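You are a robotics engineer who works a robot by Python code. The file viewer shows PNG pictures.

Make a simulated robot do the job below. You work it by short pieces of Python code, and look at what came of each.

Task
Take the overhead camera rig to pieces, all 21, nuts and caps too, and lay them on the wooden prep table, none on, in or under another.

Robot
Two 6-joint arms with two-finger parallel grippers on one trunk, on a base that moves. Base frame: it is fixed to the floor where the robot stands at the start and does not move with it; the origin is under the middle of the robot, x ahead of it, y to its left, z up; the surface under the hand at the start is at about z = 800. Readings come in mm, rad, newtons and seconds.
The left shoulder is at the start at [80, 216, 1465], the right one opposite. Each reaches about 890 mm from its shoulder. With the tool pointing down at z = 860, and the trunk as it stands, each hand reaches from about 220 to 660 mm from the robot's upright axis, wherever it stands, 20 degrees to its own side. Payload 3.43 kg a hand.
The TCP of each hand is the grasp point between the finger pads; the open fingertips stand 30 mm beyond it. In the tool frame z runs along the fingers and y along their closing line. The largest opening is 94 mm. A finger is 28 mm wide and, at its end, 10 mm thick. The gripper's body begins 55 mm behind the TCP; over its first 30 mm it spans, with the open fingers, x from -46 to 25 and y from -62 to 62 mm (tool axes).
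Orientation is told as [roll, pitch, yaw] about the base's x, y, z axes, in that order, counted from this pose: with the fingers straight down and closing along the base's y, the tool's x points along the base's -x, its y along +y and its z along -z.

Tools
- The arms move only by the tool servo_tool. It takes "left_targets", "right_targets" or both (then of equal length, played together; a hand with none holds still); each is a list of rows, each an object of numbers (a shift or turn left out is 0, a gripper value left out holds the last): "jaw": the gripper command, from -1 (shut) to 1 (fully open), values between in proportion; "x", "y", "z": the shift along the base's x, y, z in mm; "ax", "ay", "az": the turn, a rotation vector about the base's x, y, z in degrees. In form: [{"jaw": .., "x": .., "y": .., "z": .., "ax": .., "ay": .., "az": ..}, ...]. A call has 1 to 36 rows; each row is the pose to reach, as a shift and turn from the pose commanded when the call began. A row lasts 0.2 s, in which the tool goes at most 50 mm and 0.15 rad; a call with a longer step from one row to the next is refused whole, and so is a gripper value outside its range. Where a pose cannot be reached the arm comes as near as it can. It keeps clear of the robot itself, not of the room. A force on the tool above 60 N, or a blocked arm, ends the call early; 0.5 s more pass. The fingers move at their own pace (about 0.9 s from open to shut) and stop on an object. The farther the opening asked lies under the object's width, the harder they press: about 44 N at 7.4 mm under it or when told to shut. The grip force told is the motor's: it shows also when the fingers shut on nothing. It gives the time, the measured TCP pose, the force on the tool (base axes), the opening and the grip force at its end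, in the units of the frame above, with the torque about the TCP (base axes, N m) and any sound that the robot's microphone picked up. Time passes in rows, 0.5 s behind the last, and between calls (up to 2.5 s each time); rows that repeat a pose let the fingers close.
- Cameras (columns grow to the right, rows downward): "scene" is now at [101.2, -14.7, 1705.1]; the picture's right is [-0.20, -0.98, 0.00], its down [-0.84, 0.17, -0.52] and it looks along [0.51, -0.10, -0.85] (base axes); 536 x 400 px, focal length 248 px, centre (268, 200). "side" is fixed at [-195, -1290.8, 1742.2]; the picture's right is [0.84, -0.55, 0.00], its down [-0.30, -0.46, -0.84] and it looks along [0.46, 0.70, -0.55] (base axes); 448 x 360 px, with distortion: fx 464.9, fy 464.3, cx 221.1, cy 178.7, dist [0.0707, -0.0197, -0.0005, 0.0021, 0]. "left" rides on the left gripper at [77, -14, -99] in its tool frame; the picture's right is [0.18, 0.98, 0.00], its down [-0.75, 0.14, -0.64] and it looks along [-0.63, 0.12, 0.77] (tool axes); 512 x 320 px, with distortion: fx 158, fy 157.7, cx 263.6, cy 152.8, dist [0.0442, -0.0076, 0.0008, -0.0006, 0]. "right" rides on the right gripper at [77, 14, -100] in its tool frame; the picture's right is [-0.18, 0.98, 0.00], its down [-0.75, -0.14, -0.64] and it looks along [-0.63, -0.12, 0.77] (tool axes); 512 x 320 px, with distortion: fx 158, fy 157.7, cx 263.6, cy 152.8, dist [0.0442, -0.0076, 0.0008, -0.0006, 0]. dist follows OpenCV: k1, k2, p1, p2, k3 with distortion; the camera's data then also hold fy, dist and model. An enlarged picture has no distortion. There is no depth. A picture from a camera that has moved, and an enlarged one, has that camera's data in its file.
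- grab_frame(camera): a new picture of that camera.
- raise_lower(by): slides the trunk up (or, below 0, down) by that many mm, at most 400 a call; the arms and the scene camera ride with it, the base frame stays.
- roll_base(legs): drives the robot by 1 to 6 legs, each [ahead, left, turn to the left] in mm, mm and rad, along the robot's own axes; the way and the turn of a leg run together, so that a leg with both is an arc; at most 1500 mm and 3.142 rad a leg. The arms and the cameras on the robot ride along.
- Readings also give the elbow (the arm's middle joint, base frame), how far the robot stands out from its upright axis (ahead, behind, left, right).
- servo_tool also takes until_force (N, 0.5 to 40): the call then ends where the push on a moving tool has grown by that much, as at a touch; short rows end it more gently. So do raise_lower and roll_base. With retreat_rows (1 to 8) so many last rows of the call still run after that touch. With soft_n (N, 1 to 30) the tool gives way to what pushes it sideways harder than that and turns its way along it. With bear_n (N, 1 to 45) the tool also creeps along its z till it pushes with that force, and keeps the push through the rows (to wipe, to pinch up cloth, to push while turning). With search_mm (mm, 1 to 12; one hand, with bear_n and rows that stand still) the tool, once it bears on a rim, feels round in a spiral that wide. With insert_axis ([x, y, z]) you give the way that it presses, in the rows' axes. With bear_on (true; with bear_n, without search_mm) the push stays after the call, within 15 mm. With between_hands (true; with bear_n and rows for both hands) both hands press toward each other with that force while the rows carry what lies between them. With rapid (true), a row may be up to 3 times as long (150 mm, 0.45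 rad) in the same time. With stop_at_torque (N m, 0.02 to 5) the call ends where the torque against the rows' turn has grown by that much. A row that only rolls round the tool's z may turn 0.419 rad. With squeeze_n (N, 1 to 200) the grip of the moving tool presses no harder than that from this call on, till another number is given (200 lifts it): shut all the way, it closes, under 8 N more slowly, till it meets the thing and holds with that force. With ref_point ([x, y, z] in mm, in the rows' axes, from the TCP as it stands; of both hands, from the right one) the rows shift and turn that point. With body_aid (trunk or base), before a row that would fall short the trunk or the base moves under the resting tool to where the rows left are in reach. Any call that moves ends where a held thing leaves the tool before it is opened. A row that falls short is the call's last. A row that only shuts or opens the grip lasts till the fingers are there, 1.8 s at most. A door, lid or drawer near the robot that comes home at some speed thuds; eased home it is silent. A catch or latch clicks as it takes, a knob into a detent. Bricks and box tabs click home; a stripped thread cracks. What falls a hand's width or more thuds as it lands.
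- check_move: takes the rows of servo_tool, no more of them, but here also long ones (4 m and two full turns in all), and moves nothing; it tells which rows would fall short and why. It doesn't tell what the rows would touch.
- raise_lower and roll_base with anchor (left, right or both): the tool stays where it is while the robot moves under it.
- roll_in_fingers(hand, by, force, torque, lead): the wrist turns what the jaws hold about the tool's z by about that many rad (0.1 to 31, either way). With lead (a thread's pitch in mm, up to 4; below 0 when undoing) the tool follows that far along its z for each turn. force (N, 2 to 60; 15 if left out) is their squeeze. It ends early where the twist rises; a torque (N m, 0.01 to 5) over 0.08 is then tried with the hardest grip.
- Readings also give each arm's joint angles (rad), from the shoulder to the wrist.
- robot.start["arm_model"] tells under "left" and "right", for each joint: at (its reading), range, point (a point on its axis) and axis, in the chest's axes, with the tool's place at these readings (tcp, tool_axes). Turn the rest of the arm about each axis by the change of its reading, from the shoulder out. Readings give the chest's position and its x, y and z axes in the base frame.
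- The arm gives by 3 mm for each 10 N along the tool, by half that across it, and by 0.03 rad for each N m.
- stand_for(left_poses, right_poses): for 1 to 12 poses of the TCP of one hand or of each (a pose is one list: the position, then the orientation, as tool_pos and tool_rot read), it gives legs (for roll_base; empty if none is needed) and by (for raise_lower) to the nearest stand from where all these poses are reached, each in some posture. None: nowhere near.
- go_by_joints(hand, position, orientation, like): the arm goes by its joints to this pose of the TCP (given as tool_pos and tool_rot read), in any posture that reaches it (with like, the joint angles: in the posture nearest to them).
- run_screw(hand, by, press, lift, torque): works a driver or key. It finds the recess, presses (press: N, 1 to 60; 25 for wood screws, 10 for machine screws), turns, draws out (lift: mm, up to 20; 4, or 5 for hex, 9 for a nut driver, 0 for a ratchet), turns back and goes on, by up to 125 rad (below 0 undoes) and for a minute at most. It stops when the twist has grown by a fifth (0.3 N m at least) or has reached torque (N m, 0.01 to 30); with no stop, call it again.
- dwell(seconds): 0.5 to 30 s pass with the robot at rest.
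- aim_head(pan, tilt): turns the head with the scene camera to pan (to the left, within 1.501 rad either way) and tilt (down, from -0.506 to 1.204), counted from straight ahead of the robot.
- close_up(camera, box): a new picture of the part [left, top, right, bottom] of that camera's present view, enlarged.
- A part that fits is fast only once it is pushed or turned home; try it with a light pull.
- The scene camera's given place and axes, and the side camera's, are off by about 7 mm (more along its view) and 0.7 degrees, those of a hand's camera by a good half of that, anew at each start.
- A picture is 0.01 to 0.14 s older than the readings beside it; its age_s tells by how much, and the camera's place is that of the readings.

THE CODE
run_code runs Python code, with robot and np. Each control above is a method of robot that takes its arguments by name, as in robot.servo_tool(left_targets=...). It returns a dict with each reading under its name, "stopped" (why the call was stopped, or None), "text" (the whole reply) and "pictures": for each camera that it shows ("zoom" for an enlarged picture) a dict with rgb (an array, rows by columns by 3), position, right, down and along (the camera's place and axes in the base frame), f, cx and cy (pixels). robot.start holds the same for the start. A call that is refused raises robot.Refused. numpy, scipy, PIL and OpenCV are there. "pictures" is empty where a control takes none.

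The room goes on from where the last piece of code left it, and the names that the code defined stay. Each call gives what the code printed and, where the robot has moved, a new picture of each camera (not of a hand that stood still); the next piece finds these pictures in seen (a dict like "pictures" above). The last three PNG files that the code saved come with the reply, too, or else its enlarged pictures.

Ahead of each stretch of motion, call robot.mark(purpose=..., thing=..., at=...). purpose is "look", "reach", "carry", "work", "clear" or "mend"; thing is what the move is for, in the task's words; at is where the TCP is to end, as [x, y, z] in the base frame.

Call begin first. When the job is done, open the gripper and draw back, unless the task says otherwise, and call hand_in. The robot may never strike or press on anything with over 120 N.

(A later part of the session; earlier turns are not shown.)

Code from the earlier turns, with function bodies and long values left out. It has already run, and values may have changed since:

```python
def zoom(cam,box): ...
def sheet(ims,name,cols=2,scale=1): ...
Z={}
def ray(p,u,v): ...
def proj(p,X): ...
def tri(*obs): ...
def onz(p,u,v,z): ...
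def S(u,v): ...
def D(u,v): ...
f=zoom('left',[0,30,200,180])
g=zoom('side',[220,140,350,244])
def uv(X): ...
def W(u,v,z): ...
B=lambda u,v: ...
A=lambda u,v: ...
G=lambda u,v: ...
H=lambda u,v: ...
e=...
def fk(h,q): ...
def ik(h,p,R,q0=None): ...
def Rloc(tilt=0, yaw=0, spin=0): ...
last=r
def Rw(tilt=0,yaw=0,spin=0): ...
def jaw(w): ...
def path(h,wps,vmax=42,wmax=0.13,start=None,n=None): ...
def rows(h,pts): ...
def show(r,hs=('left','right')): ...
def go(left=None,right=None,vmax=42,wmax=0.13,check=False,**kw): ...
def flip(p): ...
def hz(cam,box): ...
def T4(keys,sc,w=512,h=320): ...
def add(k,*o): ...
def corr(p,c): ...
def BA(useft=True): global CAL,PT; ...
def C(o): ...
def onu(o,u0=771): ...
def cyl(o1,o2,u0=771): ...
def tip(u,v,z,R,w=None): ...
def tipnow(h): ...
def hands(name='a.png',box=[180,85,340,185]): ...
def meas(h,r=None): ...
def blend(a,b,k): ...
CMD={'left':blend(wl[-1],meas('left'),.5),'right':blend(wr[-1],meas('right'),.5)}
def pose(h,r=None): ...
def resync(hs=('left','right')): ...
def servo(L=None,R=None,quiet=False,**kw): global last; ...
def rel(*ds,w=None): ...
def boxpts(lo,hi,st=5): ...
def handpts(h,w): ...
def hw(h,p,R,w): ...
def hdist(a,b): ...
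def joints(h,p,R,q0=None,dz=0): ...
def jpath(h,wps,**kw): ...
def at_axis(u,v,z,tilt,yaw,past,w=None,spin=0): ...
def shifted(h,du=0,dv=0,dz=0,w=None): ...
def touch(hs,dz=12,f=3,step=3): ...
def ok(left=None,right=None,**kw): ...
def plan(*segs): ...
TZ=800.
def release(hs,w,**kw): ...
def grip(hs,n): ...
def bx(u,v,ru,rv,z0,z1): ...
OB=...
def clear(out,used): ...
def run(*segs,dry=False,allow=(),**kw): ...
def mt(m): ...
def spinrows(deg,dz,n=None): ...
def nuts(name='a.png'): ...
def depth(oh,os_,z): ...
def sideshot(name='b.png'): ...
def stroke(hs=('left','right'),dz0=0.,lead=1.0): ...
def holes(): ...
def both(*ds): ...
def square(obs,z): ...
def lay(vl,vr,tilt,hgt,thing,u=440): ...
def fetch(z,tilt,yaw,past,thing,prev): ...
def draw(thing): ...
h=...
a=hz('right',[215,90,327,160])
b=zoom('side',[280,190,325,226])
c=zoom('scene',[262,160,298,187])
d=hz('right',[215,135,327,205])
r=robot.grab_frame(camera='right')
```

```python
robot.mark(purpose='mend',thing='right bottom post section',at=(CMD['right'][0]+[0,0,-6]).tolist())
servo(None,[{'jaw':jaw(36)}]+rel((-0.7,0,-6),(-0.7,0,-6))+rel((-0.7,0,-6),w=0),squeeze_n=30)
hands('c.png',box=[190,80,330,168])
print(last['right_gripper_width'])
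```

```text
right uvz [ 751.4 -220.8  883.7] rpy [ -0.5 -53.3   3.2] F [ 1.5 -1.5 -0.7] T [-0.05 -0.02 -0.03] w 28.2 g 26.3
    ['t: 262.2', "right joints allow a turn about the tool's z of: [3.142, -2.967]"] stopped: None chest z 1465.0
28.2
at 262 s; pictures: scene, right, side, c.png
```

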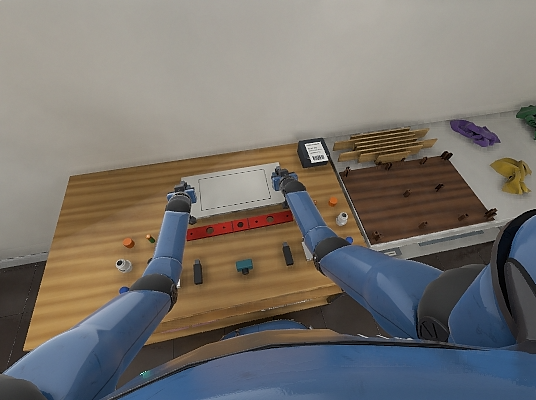

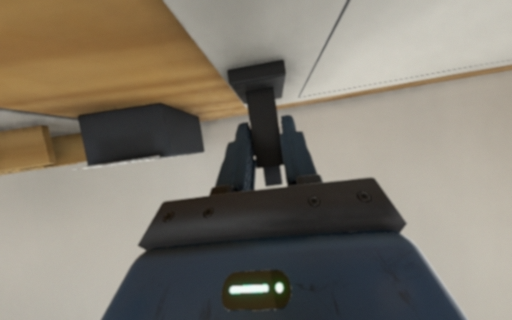

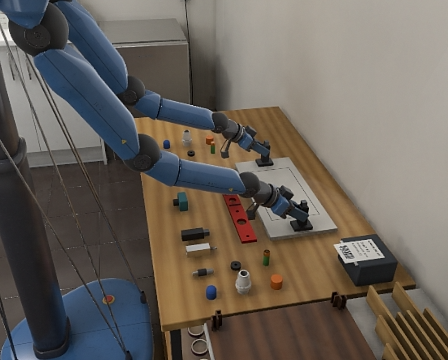

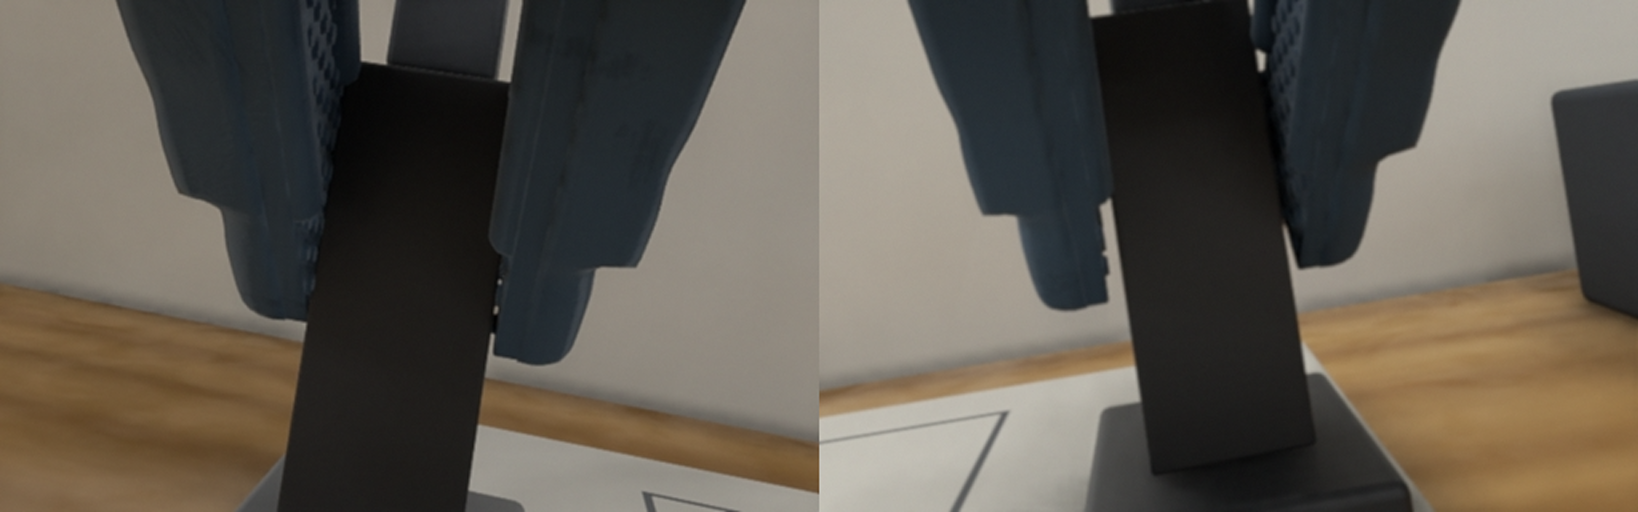

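```python
robot.mark(purpose='mend',thing='right bottom post section',at=(CMD['right'][0]+W(-3,0,0)).tolist())
servo(None,[{'jaw':jaw(36)}]+rel((-3,-0.3,0),(-3,-0.3,0))+rel((-3,-0.3,0),w=0),squeeze_n=30)
hands('c.png',box=[190,80,330,168])
print(last['right_gripper_width'],tipnow('right'),tipnow('left'))
```

```text
right uvz [ 748.  -221.3  884.4] rpy [ -0.3 -53.4   2.8] F [ 0.7 -1.3  0.1] T [-0.03 -0.02  0.  ] w 24.1 g 28.1
    ['t: 264.7', "right joints allow a turn about the tool's z of: [3.142, -2.793]"] stopped: None chest z 1465.1
24.1 [ 772.8 -219.9  866.4] [776.4 169.8 871.7]
at 265 s; pictures: scene, right, side, c.png
```

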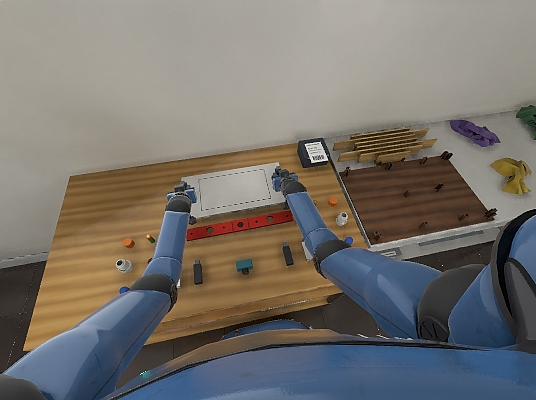

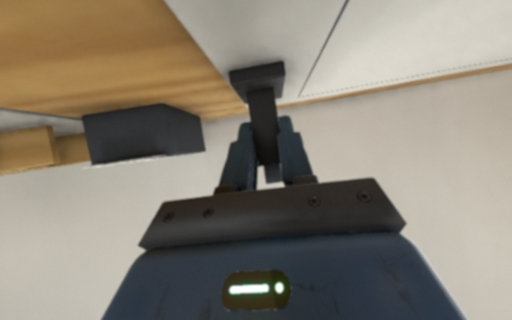

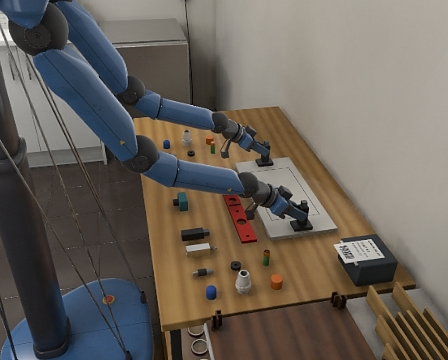

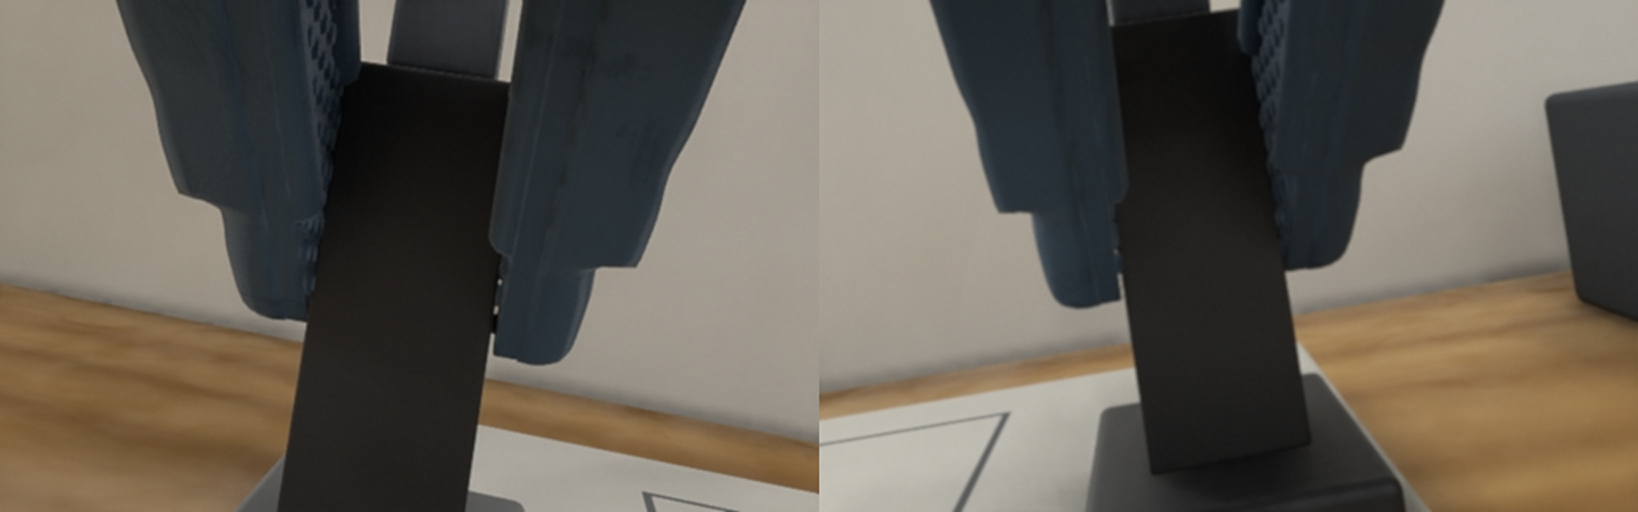

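```python
robot.mark(purpose='work',thing='bottom post sections',at=(CMD['left'][0]+[0,0,32]).tolist())
zs=(4,9,14,20,26,32)
servo(rel(*[(0,0.9,z) for z in zs]),rel(*[(0,0,z) for z in zs]),until_force=12)
hands(box=[140,0,380,150])
Z['q1']=zoom('side',[264,178,344,242]);Z['q2']=zoom('side',[232,122,300,177]);Z['q1']['cam']=Z['q2']['cam']='side';sheet([Z['q1'],Z['q2']],'b.png',scale=1.8)
```

```text
left uvz [753.  168.9 920.6] rpy [ -0.3 -52.5   3.3] F [ 0.  -0.4 -0.6] T [0.02 0.01 0.01] w 24.5 g 25.6
right uvz [ 748.2 -220.3  916.8] rpy [ -0.2 -53.3   2.8] F [-0.4  0.9 -0.5] T [ 0.01  0.04 -0.02] w 24.1 g 28.0
    ['t: 266.4', "left joints allow a turn about the tool's z of: [3.316, -2.618]", "right joints allow a turn about the tool's z of: [2.967, -2.967]"] stopped: None chest z 1465.1
at 266 s; pictures: scene, right, left, side, a.png, b.png
```

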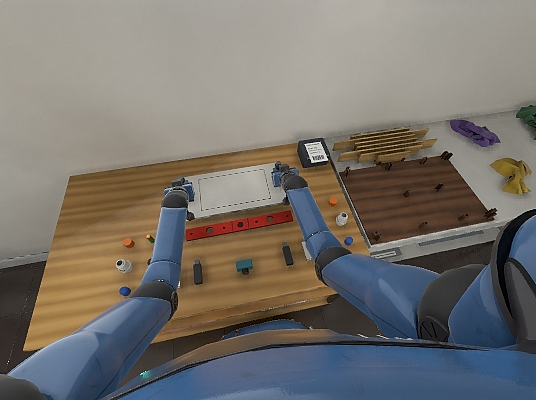

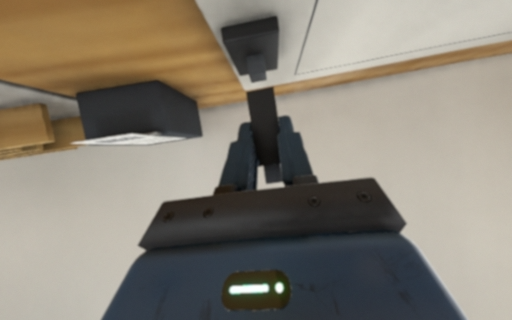

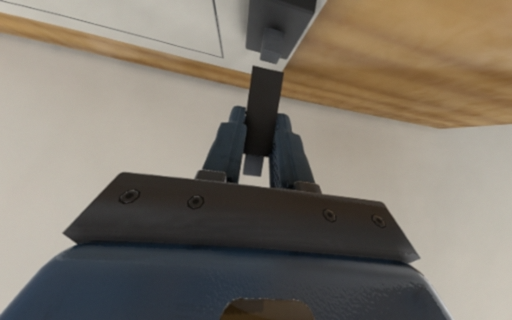

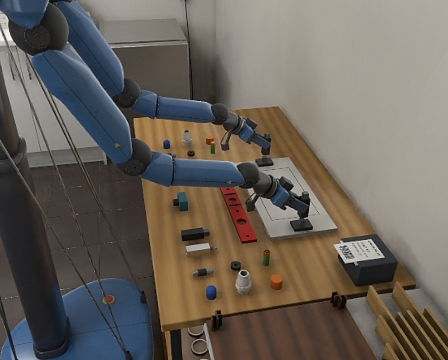

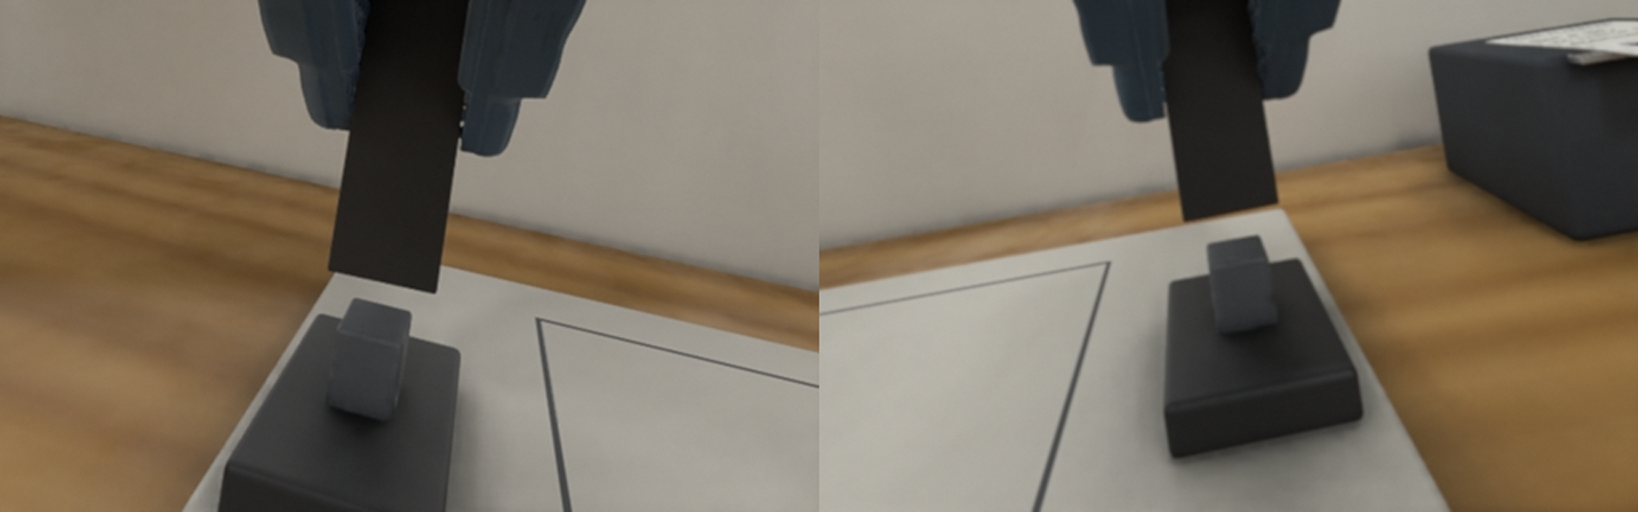

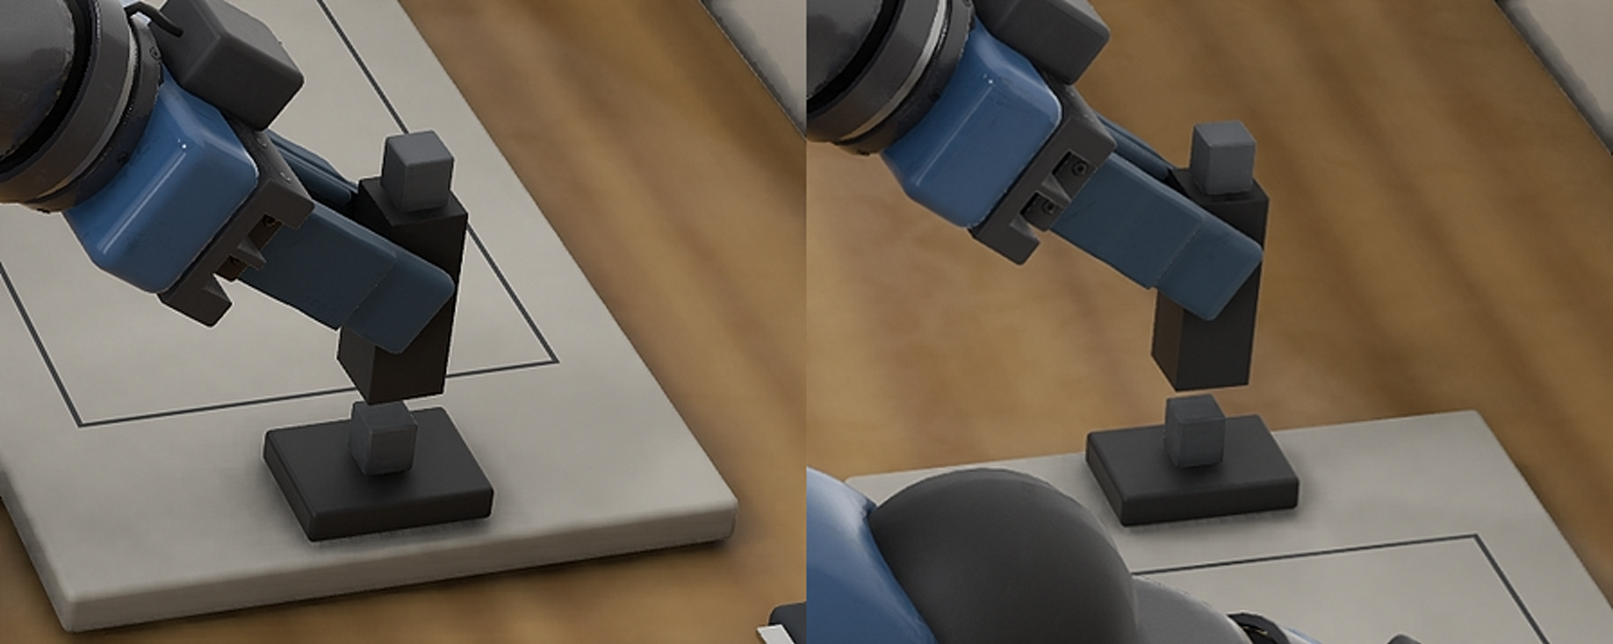

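```python
OB['postL']=bx(774,169.8,9,9,800,851);OB['postR']=bx(774,-218.7,9,9,800,851)
pl,pr=tipnow('left'),tipnow('right');u=432;vl,vr=82,-110
def wp(p,v): return [tip(715,p[1]+(v-p[1])*.12,910,Rw(44,3)),tip(u+95,p[1]+(v-p[1])*.8,895,Rw(-12,1)),tip(u+3,v,850,Rw(-35))]
dl,dr=tip(u+4,vl,TZ+10.7+5,Rw(-37.3)),tip(u,vr,TZ+14.2+5,Rw(-36.7))
robot.mark(purpose='carry',thing='bottom post sections',at=dl[0].tolist())
run((wp(pl,vl),wp(pr,vr)),([dl],[dr],22))
touch(['left','right'],dz=10,step=2,f=2.5)
hands(box=[160,60,360,185])
a=zoom('side',[165,195,220,239]);b=zoom('scene',[200,240,290,295]);sheet([a,b],'b.png',scale=1.5)
```

```text
near: {'r:seg-179': 24.8}
17 rows; every row is in reach ; hand gap 68 ; over table 7.2
left uvz [454.7  80.8 840. ] rpy [ 0.2 37.2  0.2] F [-0.2  0.5 -0.6] T [-0.02  0.   -0.04] w 24.5 g 25.8
right uvz [ 449.4 -108.9  843.1] rpy [-0.1 36.8 -0.3] F [-0.2  0.  -1. ] T [0.02 0.01 0.02] w 24.0 g 27.7
    ['t: 270.2', "left joints allow a turn about the tool's z of: [3.142, -2.618]", "right joints allow a turn about the tool's z of: [2.618, -3.142]"] stopped: None chest z 1465.1
left uvz [453.7  80.7 837.5] rpy [ 0.2 37.2  0.2] F [ 0.2  1.2 -0.5] T [-0.01  0.01  0.01] w 24.5 g 26.2
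right uvz [ 448.9 -109.   840.2] rpy [-0.2 36.8 -0.3] F [-0.7  0.1 -1.9] T [-0.01 -0.    0.02] w 24.0 g 27.5
    ['t: 271.4', "left joints allow a turn about the tool's z of: [3.142, -2.618]", "right joints allow a turn about the tool's z of: [2.618, -3.142]", "stopped in row 3 (left hand): the force on the tool changed by as much as was asked; the commanded pose now lies on the row's line, as far along as the tool got"] stopped: stopped in row 3 (left hand): the force on the tool changed by as much as was asked; the commanded pose now lies on the row's line, as far along as the tool got chest z 1465.0
tip left [435.6  80.8 813.6]
tip right [ 431.  -109.   816.2]
at 271 s; pictures: scene, right, left, side, a.png, b.png
```

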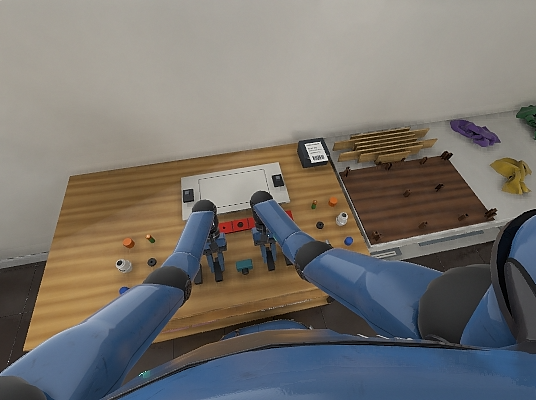

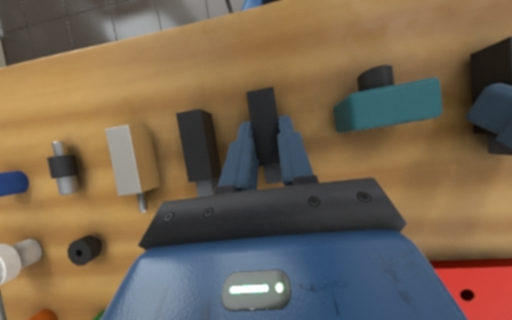

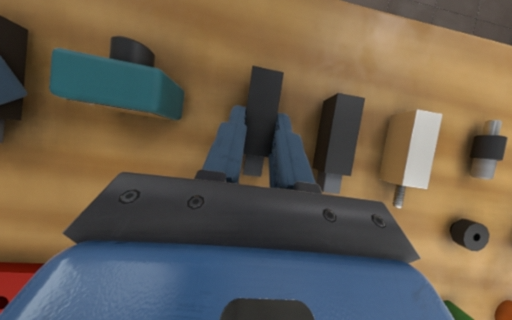

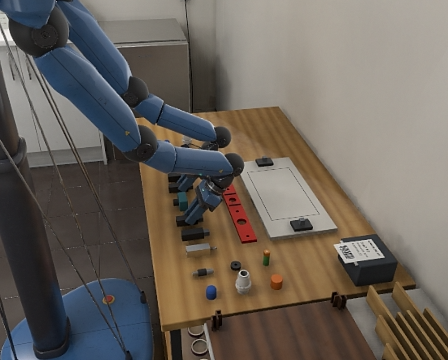

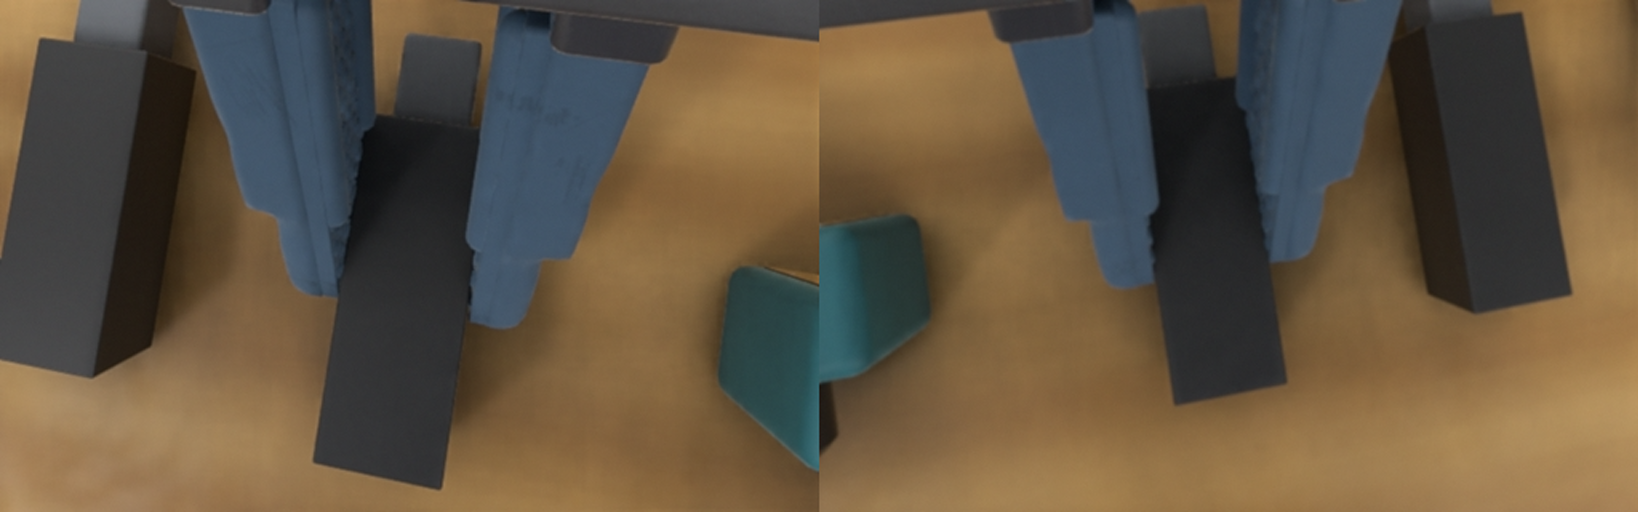

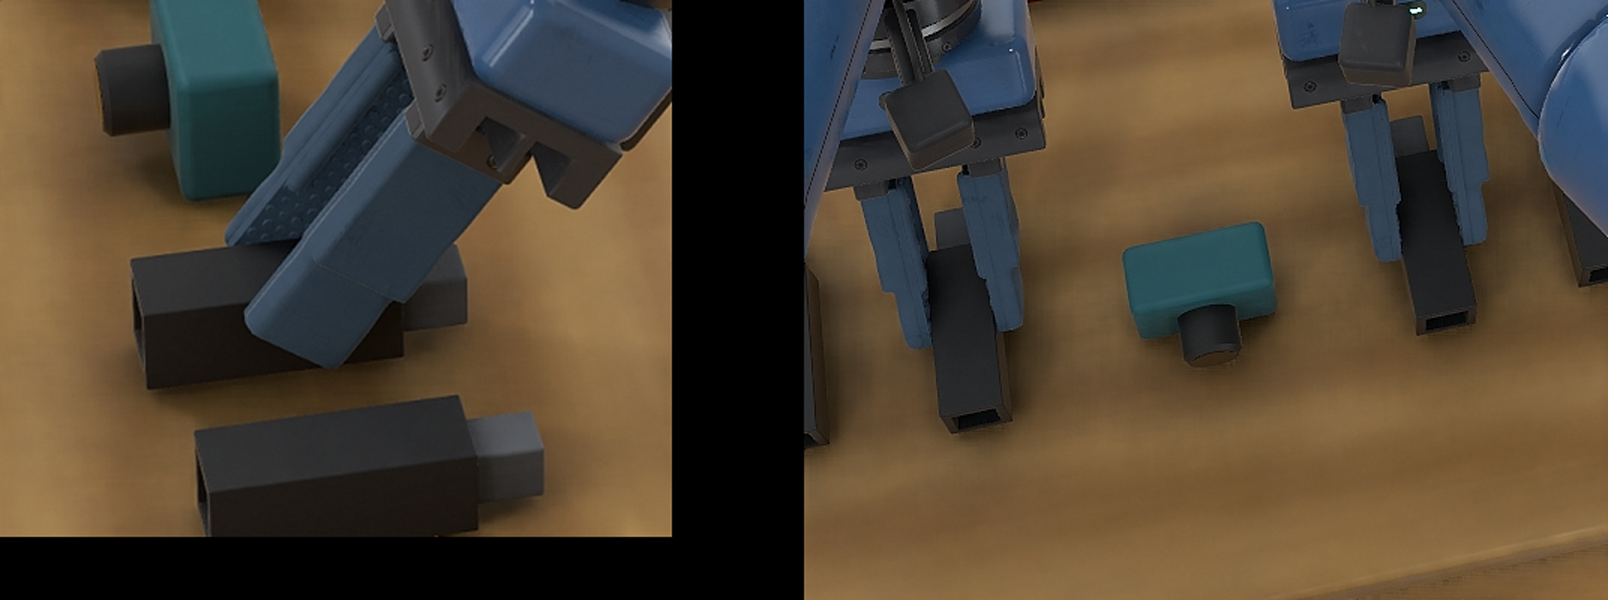

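```python
el,er_=tip(480,170,945,Rw(0),80),tip(480,-215,945,Rw(0),80)
robot.mark(purpose='clear',thing='bottom post sections',at=el[0].tolist())
release(['left','right'],38)
run(([tip(446,82,852,Rw(-32),40),el],[tip(441,-110,855,Rw(-32),40),er_]))
a=zoom('side',[150,190,290,302]);b=zoom('side',[145,115,285,227]);c=zoom('scene',[100,150,370,310]);d=zoom('side',[225,145,345,241])
sheet([a,b,c,d],'a.png',scale=1.6)
e=zoom('scene',[228,252,262,278]);f=zoom('side',[165,188,197,214]);g=zoom('scene',[176,180,206,203]);h=zoom('scene',[264,168,294,191])
sheet([e,f,g,h],'b.png',scale=1.3)
```

```text
near: {'r:camT': 16.2, 'r:seg-179': 19.2, 'l:camT': 17.7, 'l:seg154': 20.0}
7 rows; left hand would fall short: row 3, 4, 5 (row 3: joint 5 at its end (1 is at the shoulder); short by 19.0 mm and 0.07 rad; another posture of the arm reaches the last pose; with body_aid the robot looks for a place from which the rows are in reach)
right hand would fall short: row 3, 4, 5 (row 3: joint 5 at its end (1 is at the shoulder); short by 28.0 mm and 0.087 rad; another posture of the arm reaches the last pose; with body_aid the robot looks for a place from which the rows are in reach) ; hand gap 66 ; over table 26.3
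Traceback (most recent call last):
  File "code73", line 4, in <module>
    run(([tip(446,82,852,Rw(-32),40),el],[tip(441,-110,855,Rw(-32),40),er_]))
    ~~~^^^^^^^^^^^^^^^^^^^^^^^^^^^^^^^^^^^^^^^^^^^^^^^^^^^^^^^^^^^^^^^^^^^^^^
  File "code40", line 23, in run
    return _run(*segs,dry=dry,**kw)
  File "code25", line 24, in run
    assert 'every row is in reach' in t and min(ds)>=1 and min(mz)>TZ-1
           ^^^^^^^^^^^^^^^^^^^^^^^^^^^^^^^^^^^^^^^^^^^^^^^^^^^^^^^^^^^^
AssertionError
at 272 s; pictures: scene, right, left, side
```

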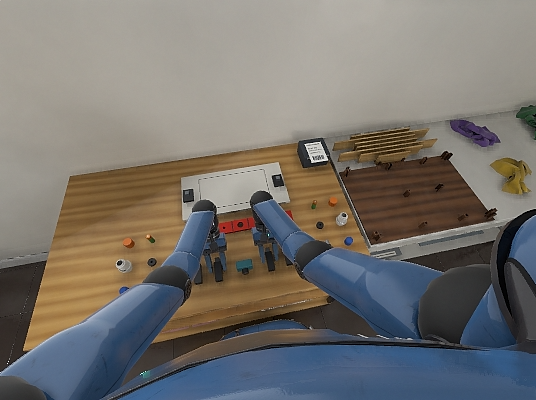

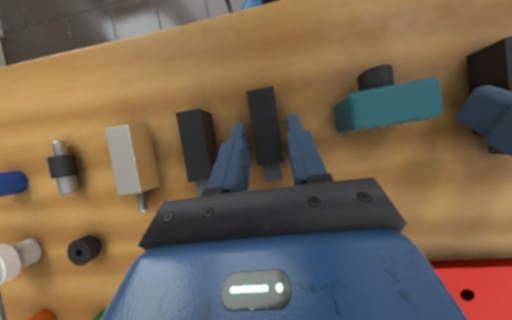

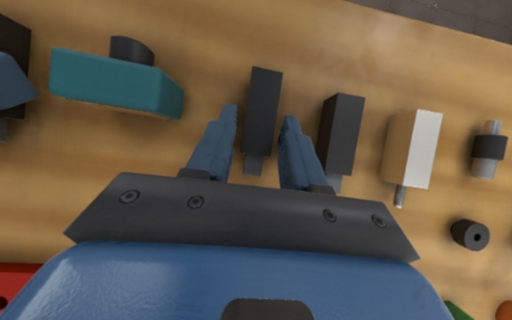

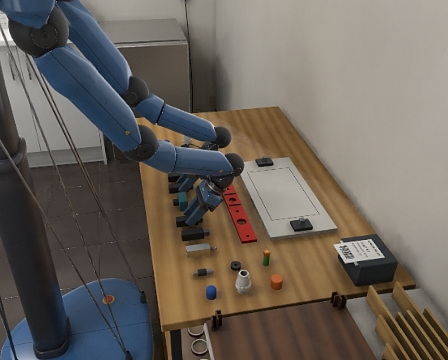

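```python
el,er_=tip(500,170,945,Rw(10),80),tip(500,-215,945,Rw(10),80)
robot.mark(purpose='clear',thing='bottom post sections',at=el[0].tolist())
run(([tip(448,82,850,Rw(-24),40),el],[tip(443,-110,852,Rw(-24),40),er_]))
a=zoom('side',[150,190,290,302]);b=zoom('side',[145,115,285,227]);c=zoom('scene',[100,150,370,310]);d=zoom('side',[225,145,345,241])
sheet([a,b,c,d],'a.png',scale=1.6)
e=zoom('scene',[228,252,262,278]);f=zoom('side',[165,188,197,214]);g=zoom('scene',[176,180,206,203]);h=zoom('scene',[264,168,294,191])
sheet([e,f,g,h],'b.png',scale=1.3)
```

```text
near: {'r:camT': 18.4, 'r:seg-179': 18.0, 'l:camT': 19.2, 'l:seg154': 20.3}
8 rows; every row is in reach ; hand gap 66 ; over table 16.9
left uvz [496.1 169.8 973.7] rpy [-0.2 -9.9 -0.3] F [-0.9  0.5  0.6] T [ 0.01 -0.02  0.02] w 79.7 g 0.0
right uvz [ 496.3 -215.5  975.3] rpy [  0.1 -10.    0.4] F [ 0.7  0.1 -0.2] T [0.   0.02 0.  ] w 80.0 g 0.0
    ['t: 274.2', "left joints allow a turn about the tool's z of: [2.967, -2.793]", "right joints allow a turn about the tool's z of: [2.967, -2.967]"] stopped: None chest z 1465.1
at 274 s; pictures: scene, right, left, side, a.png, b.png
```

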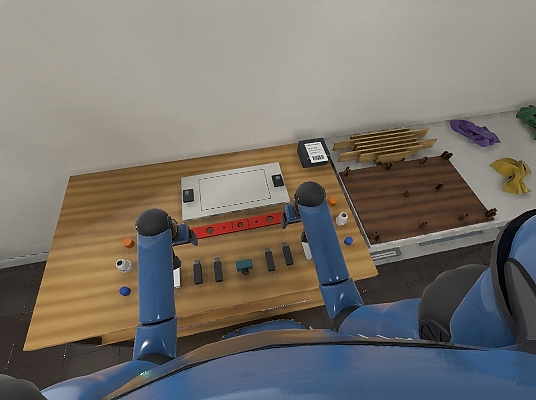

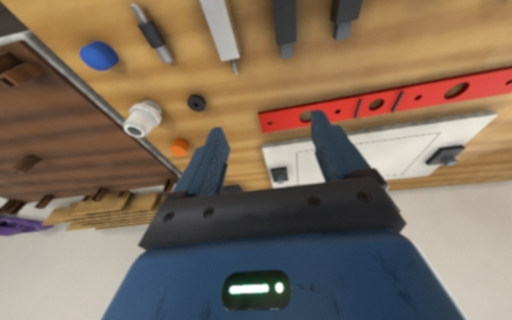

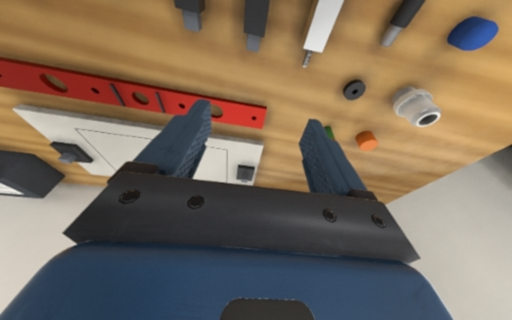

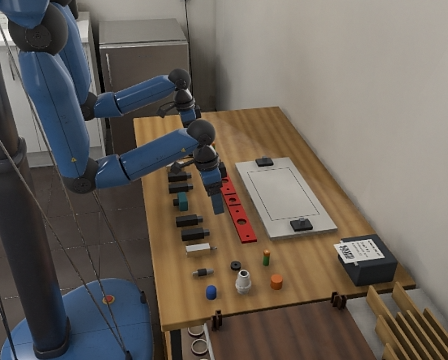

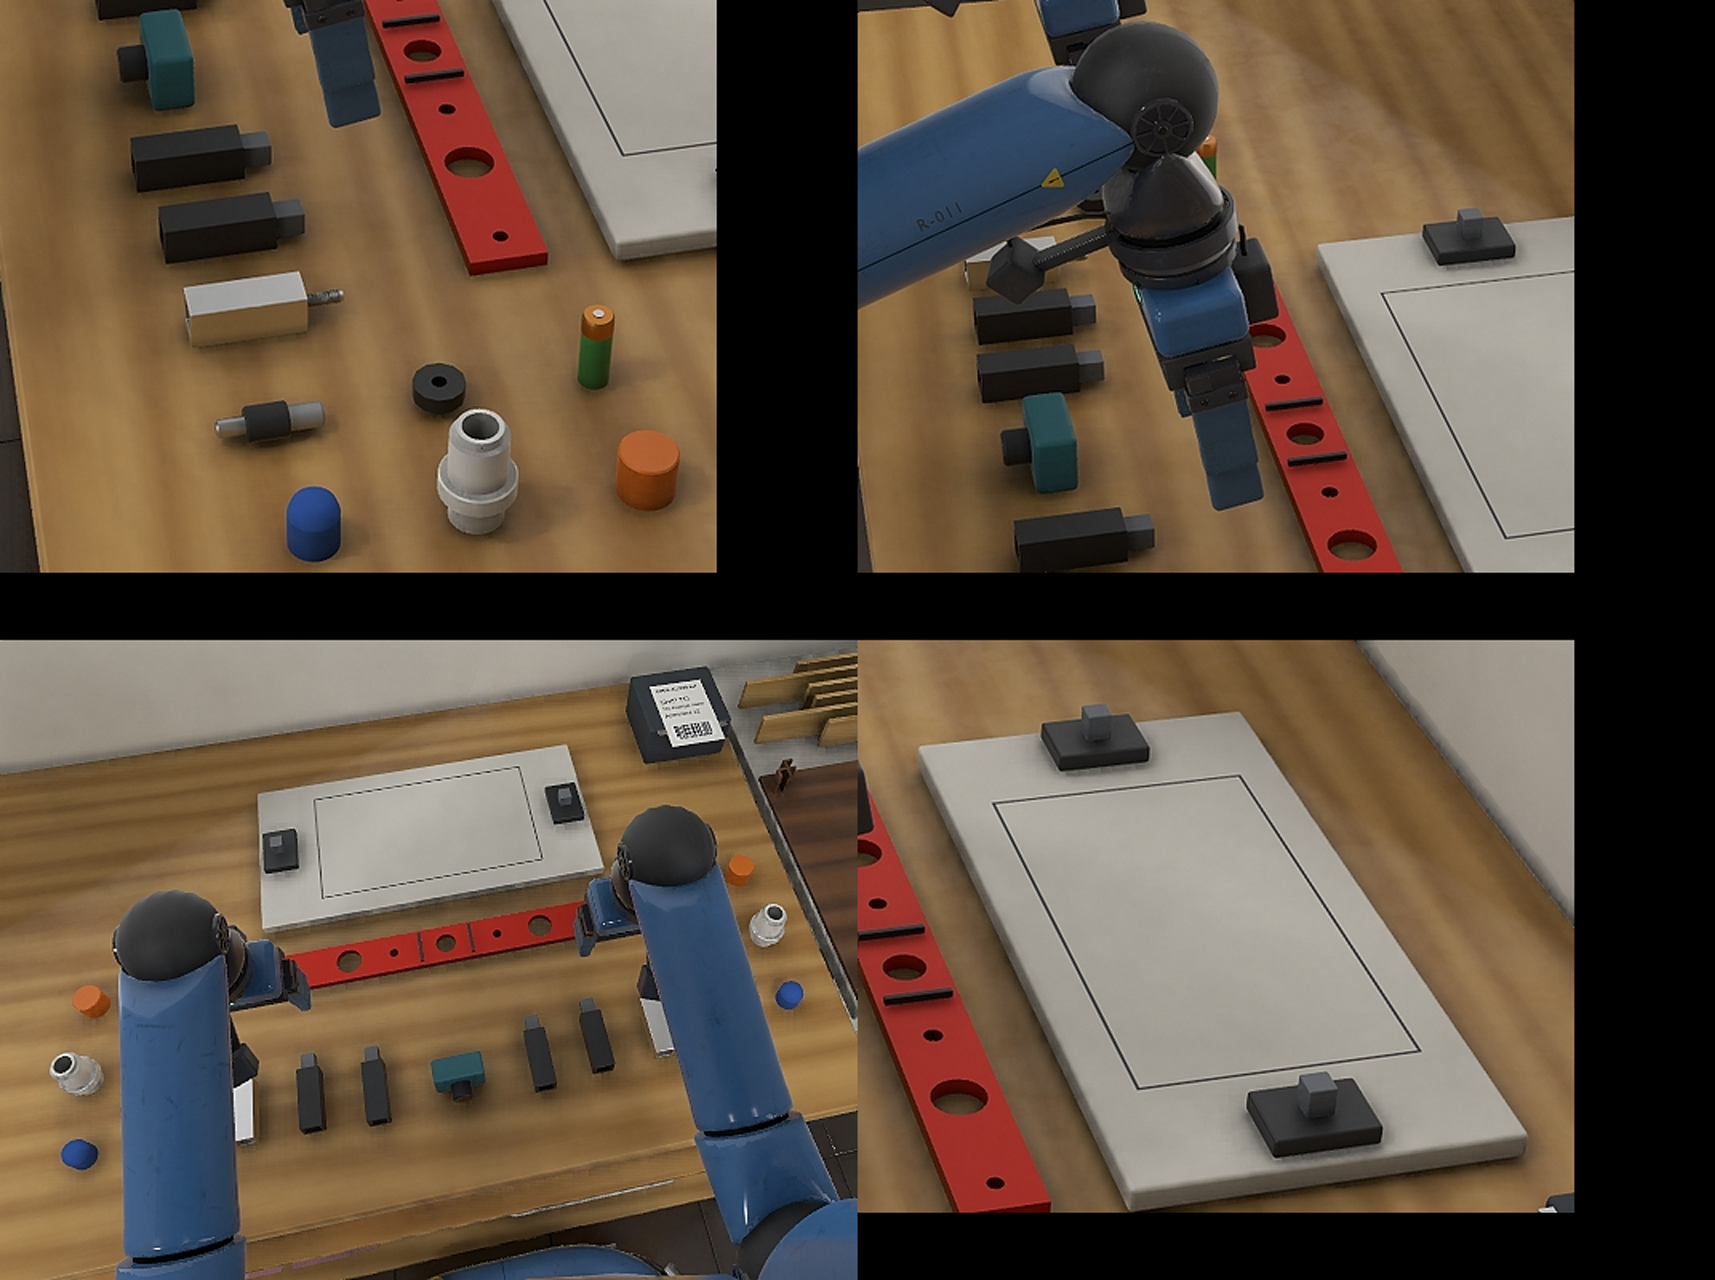

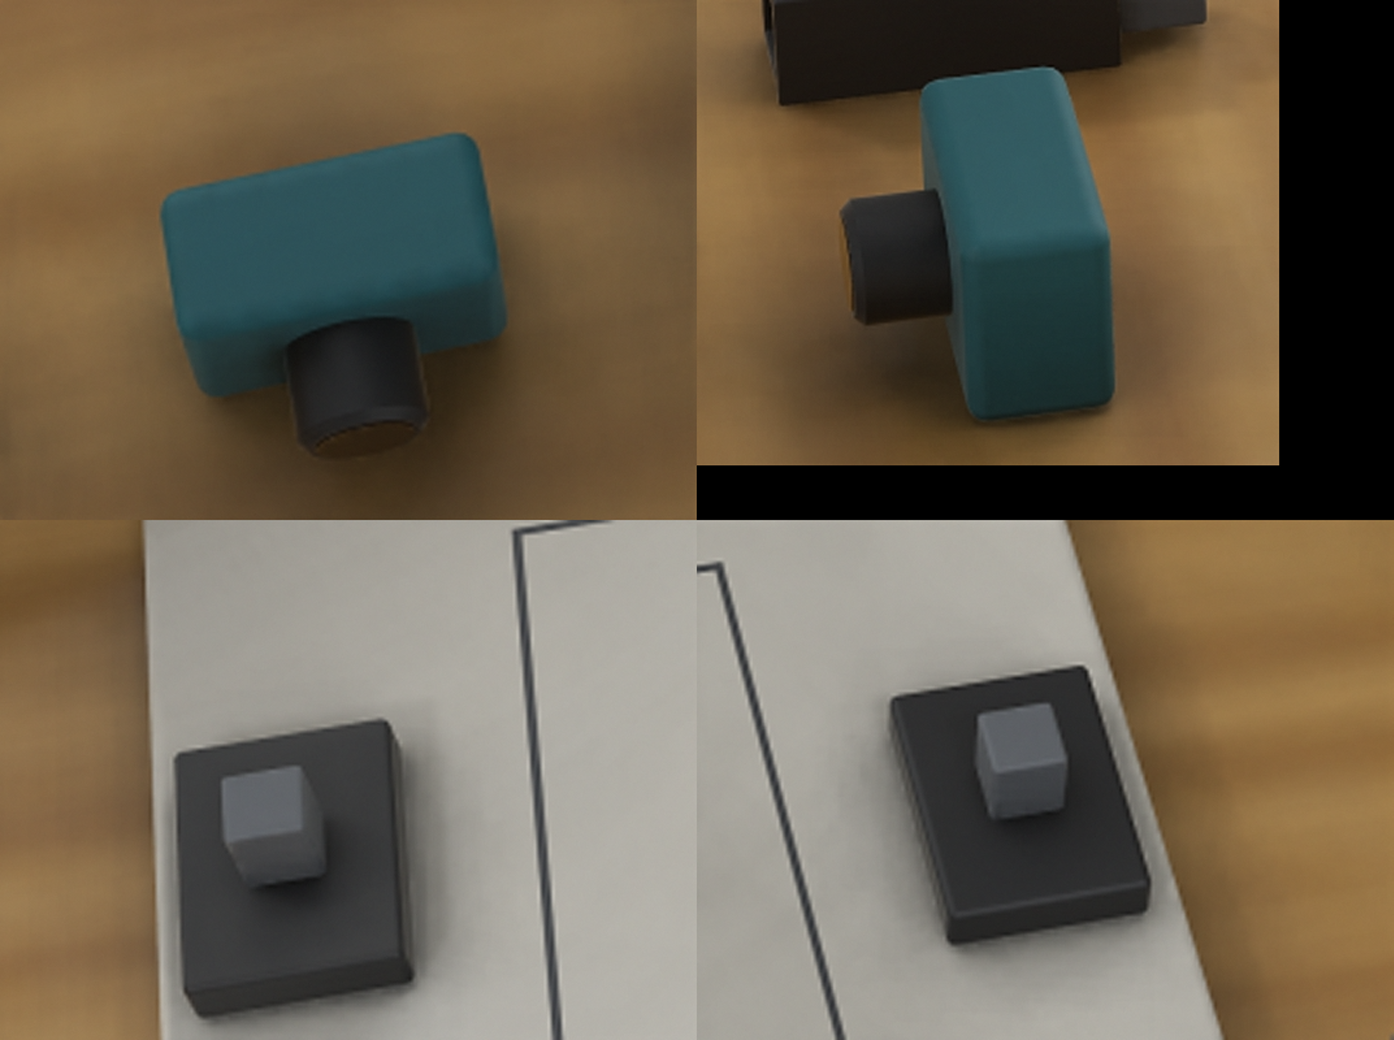

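Request:
hand_in()

```text
Handed in.
```

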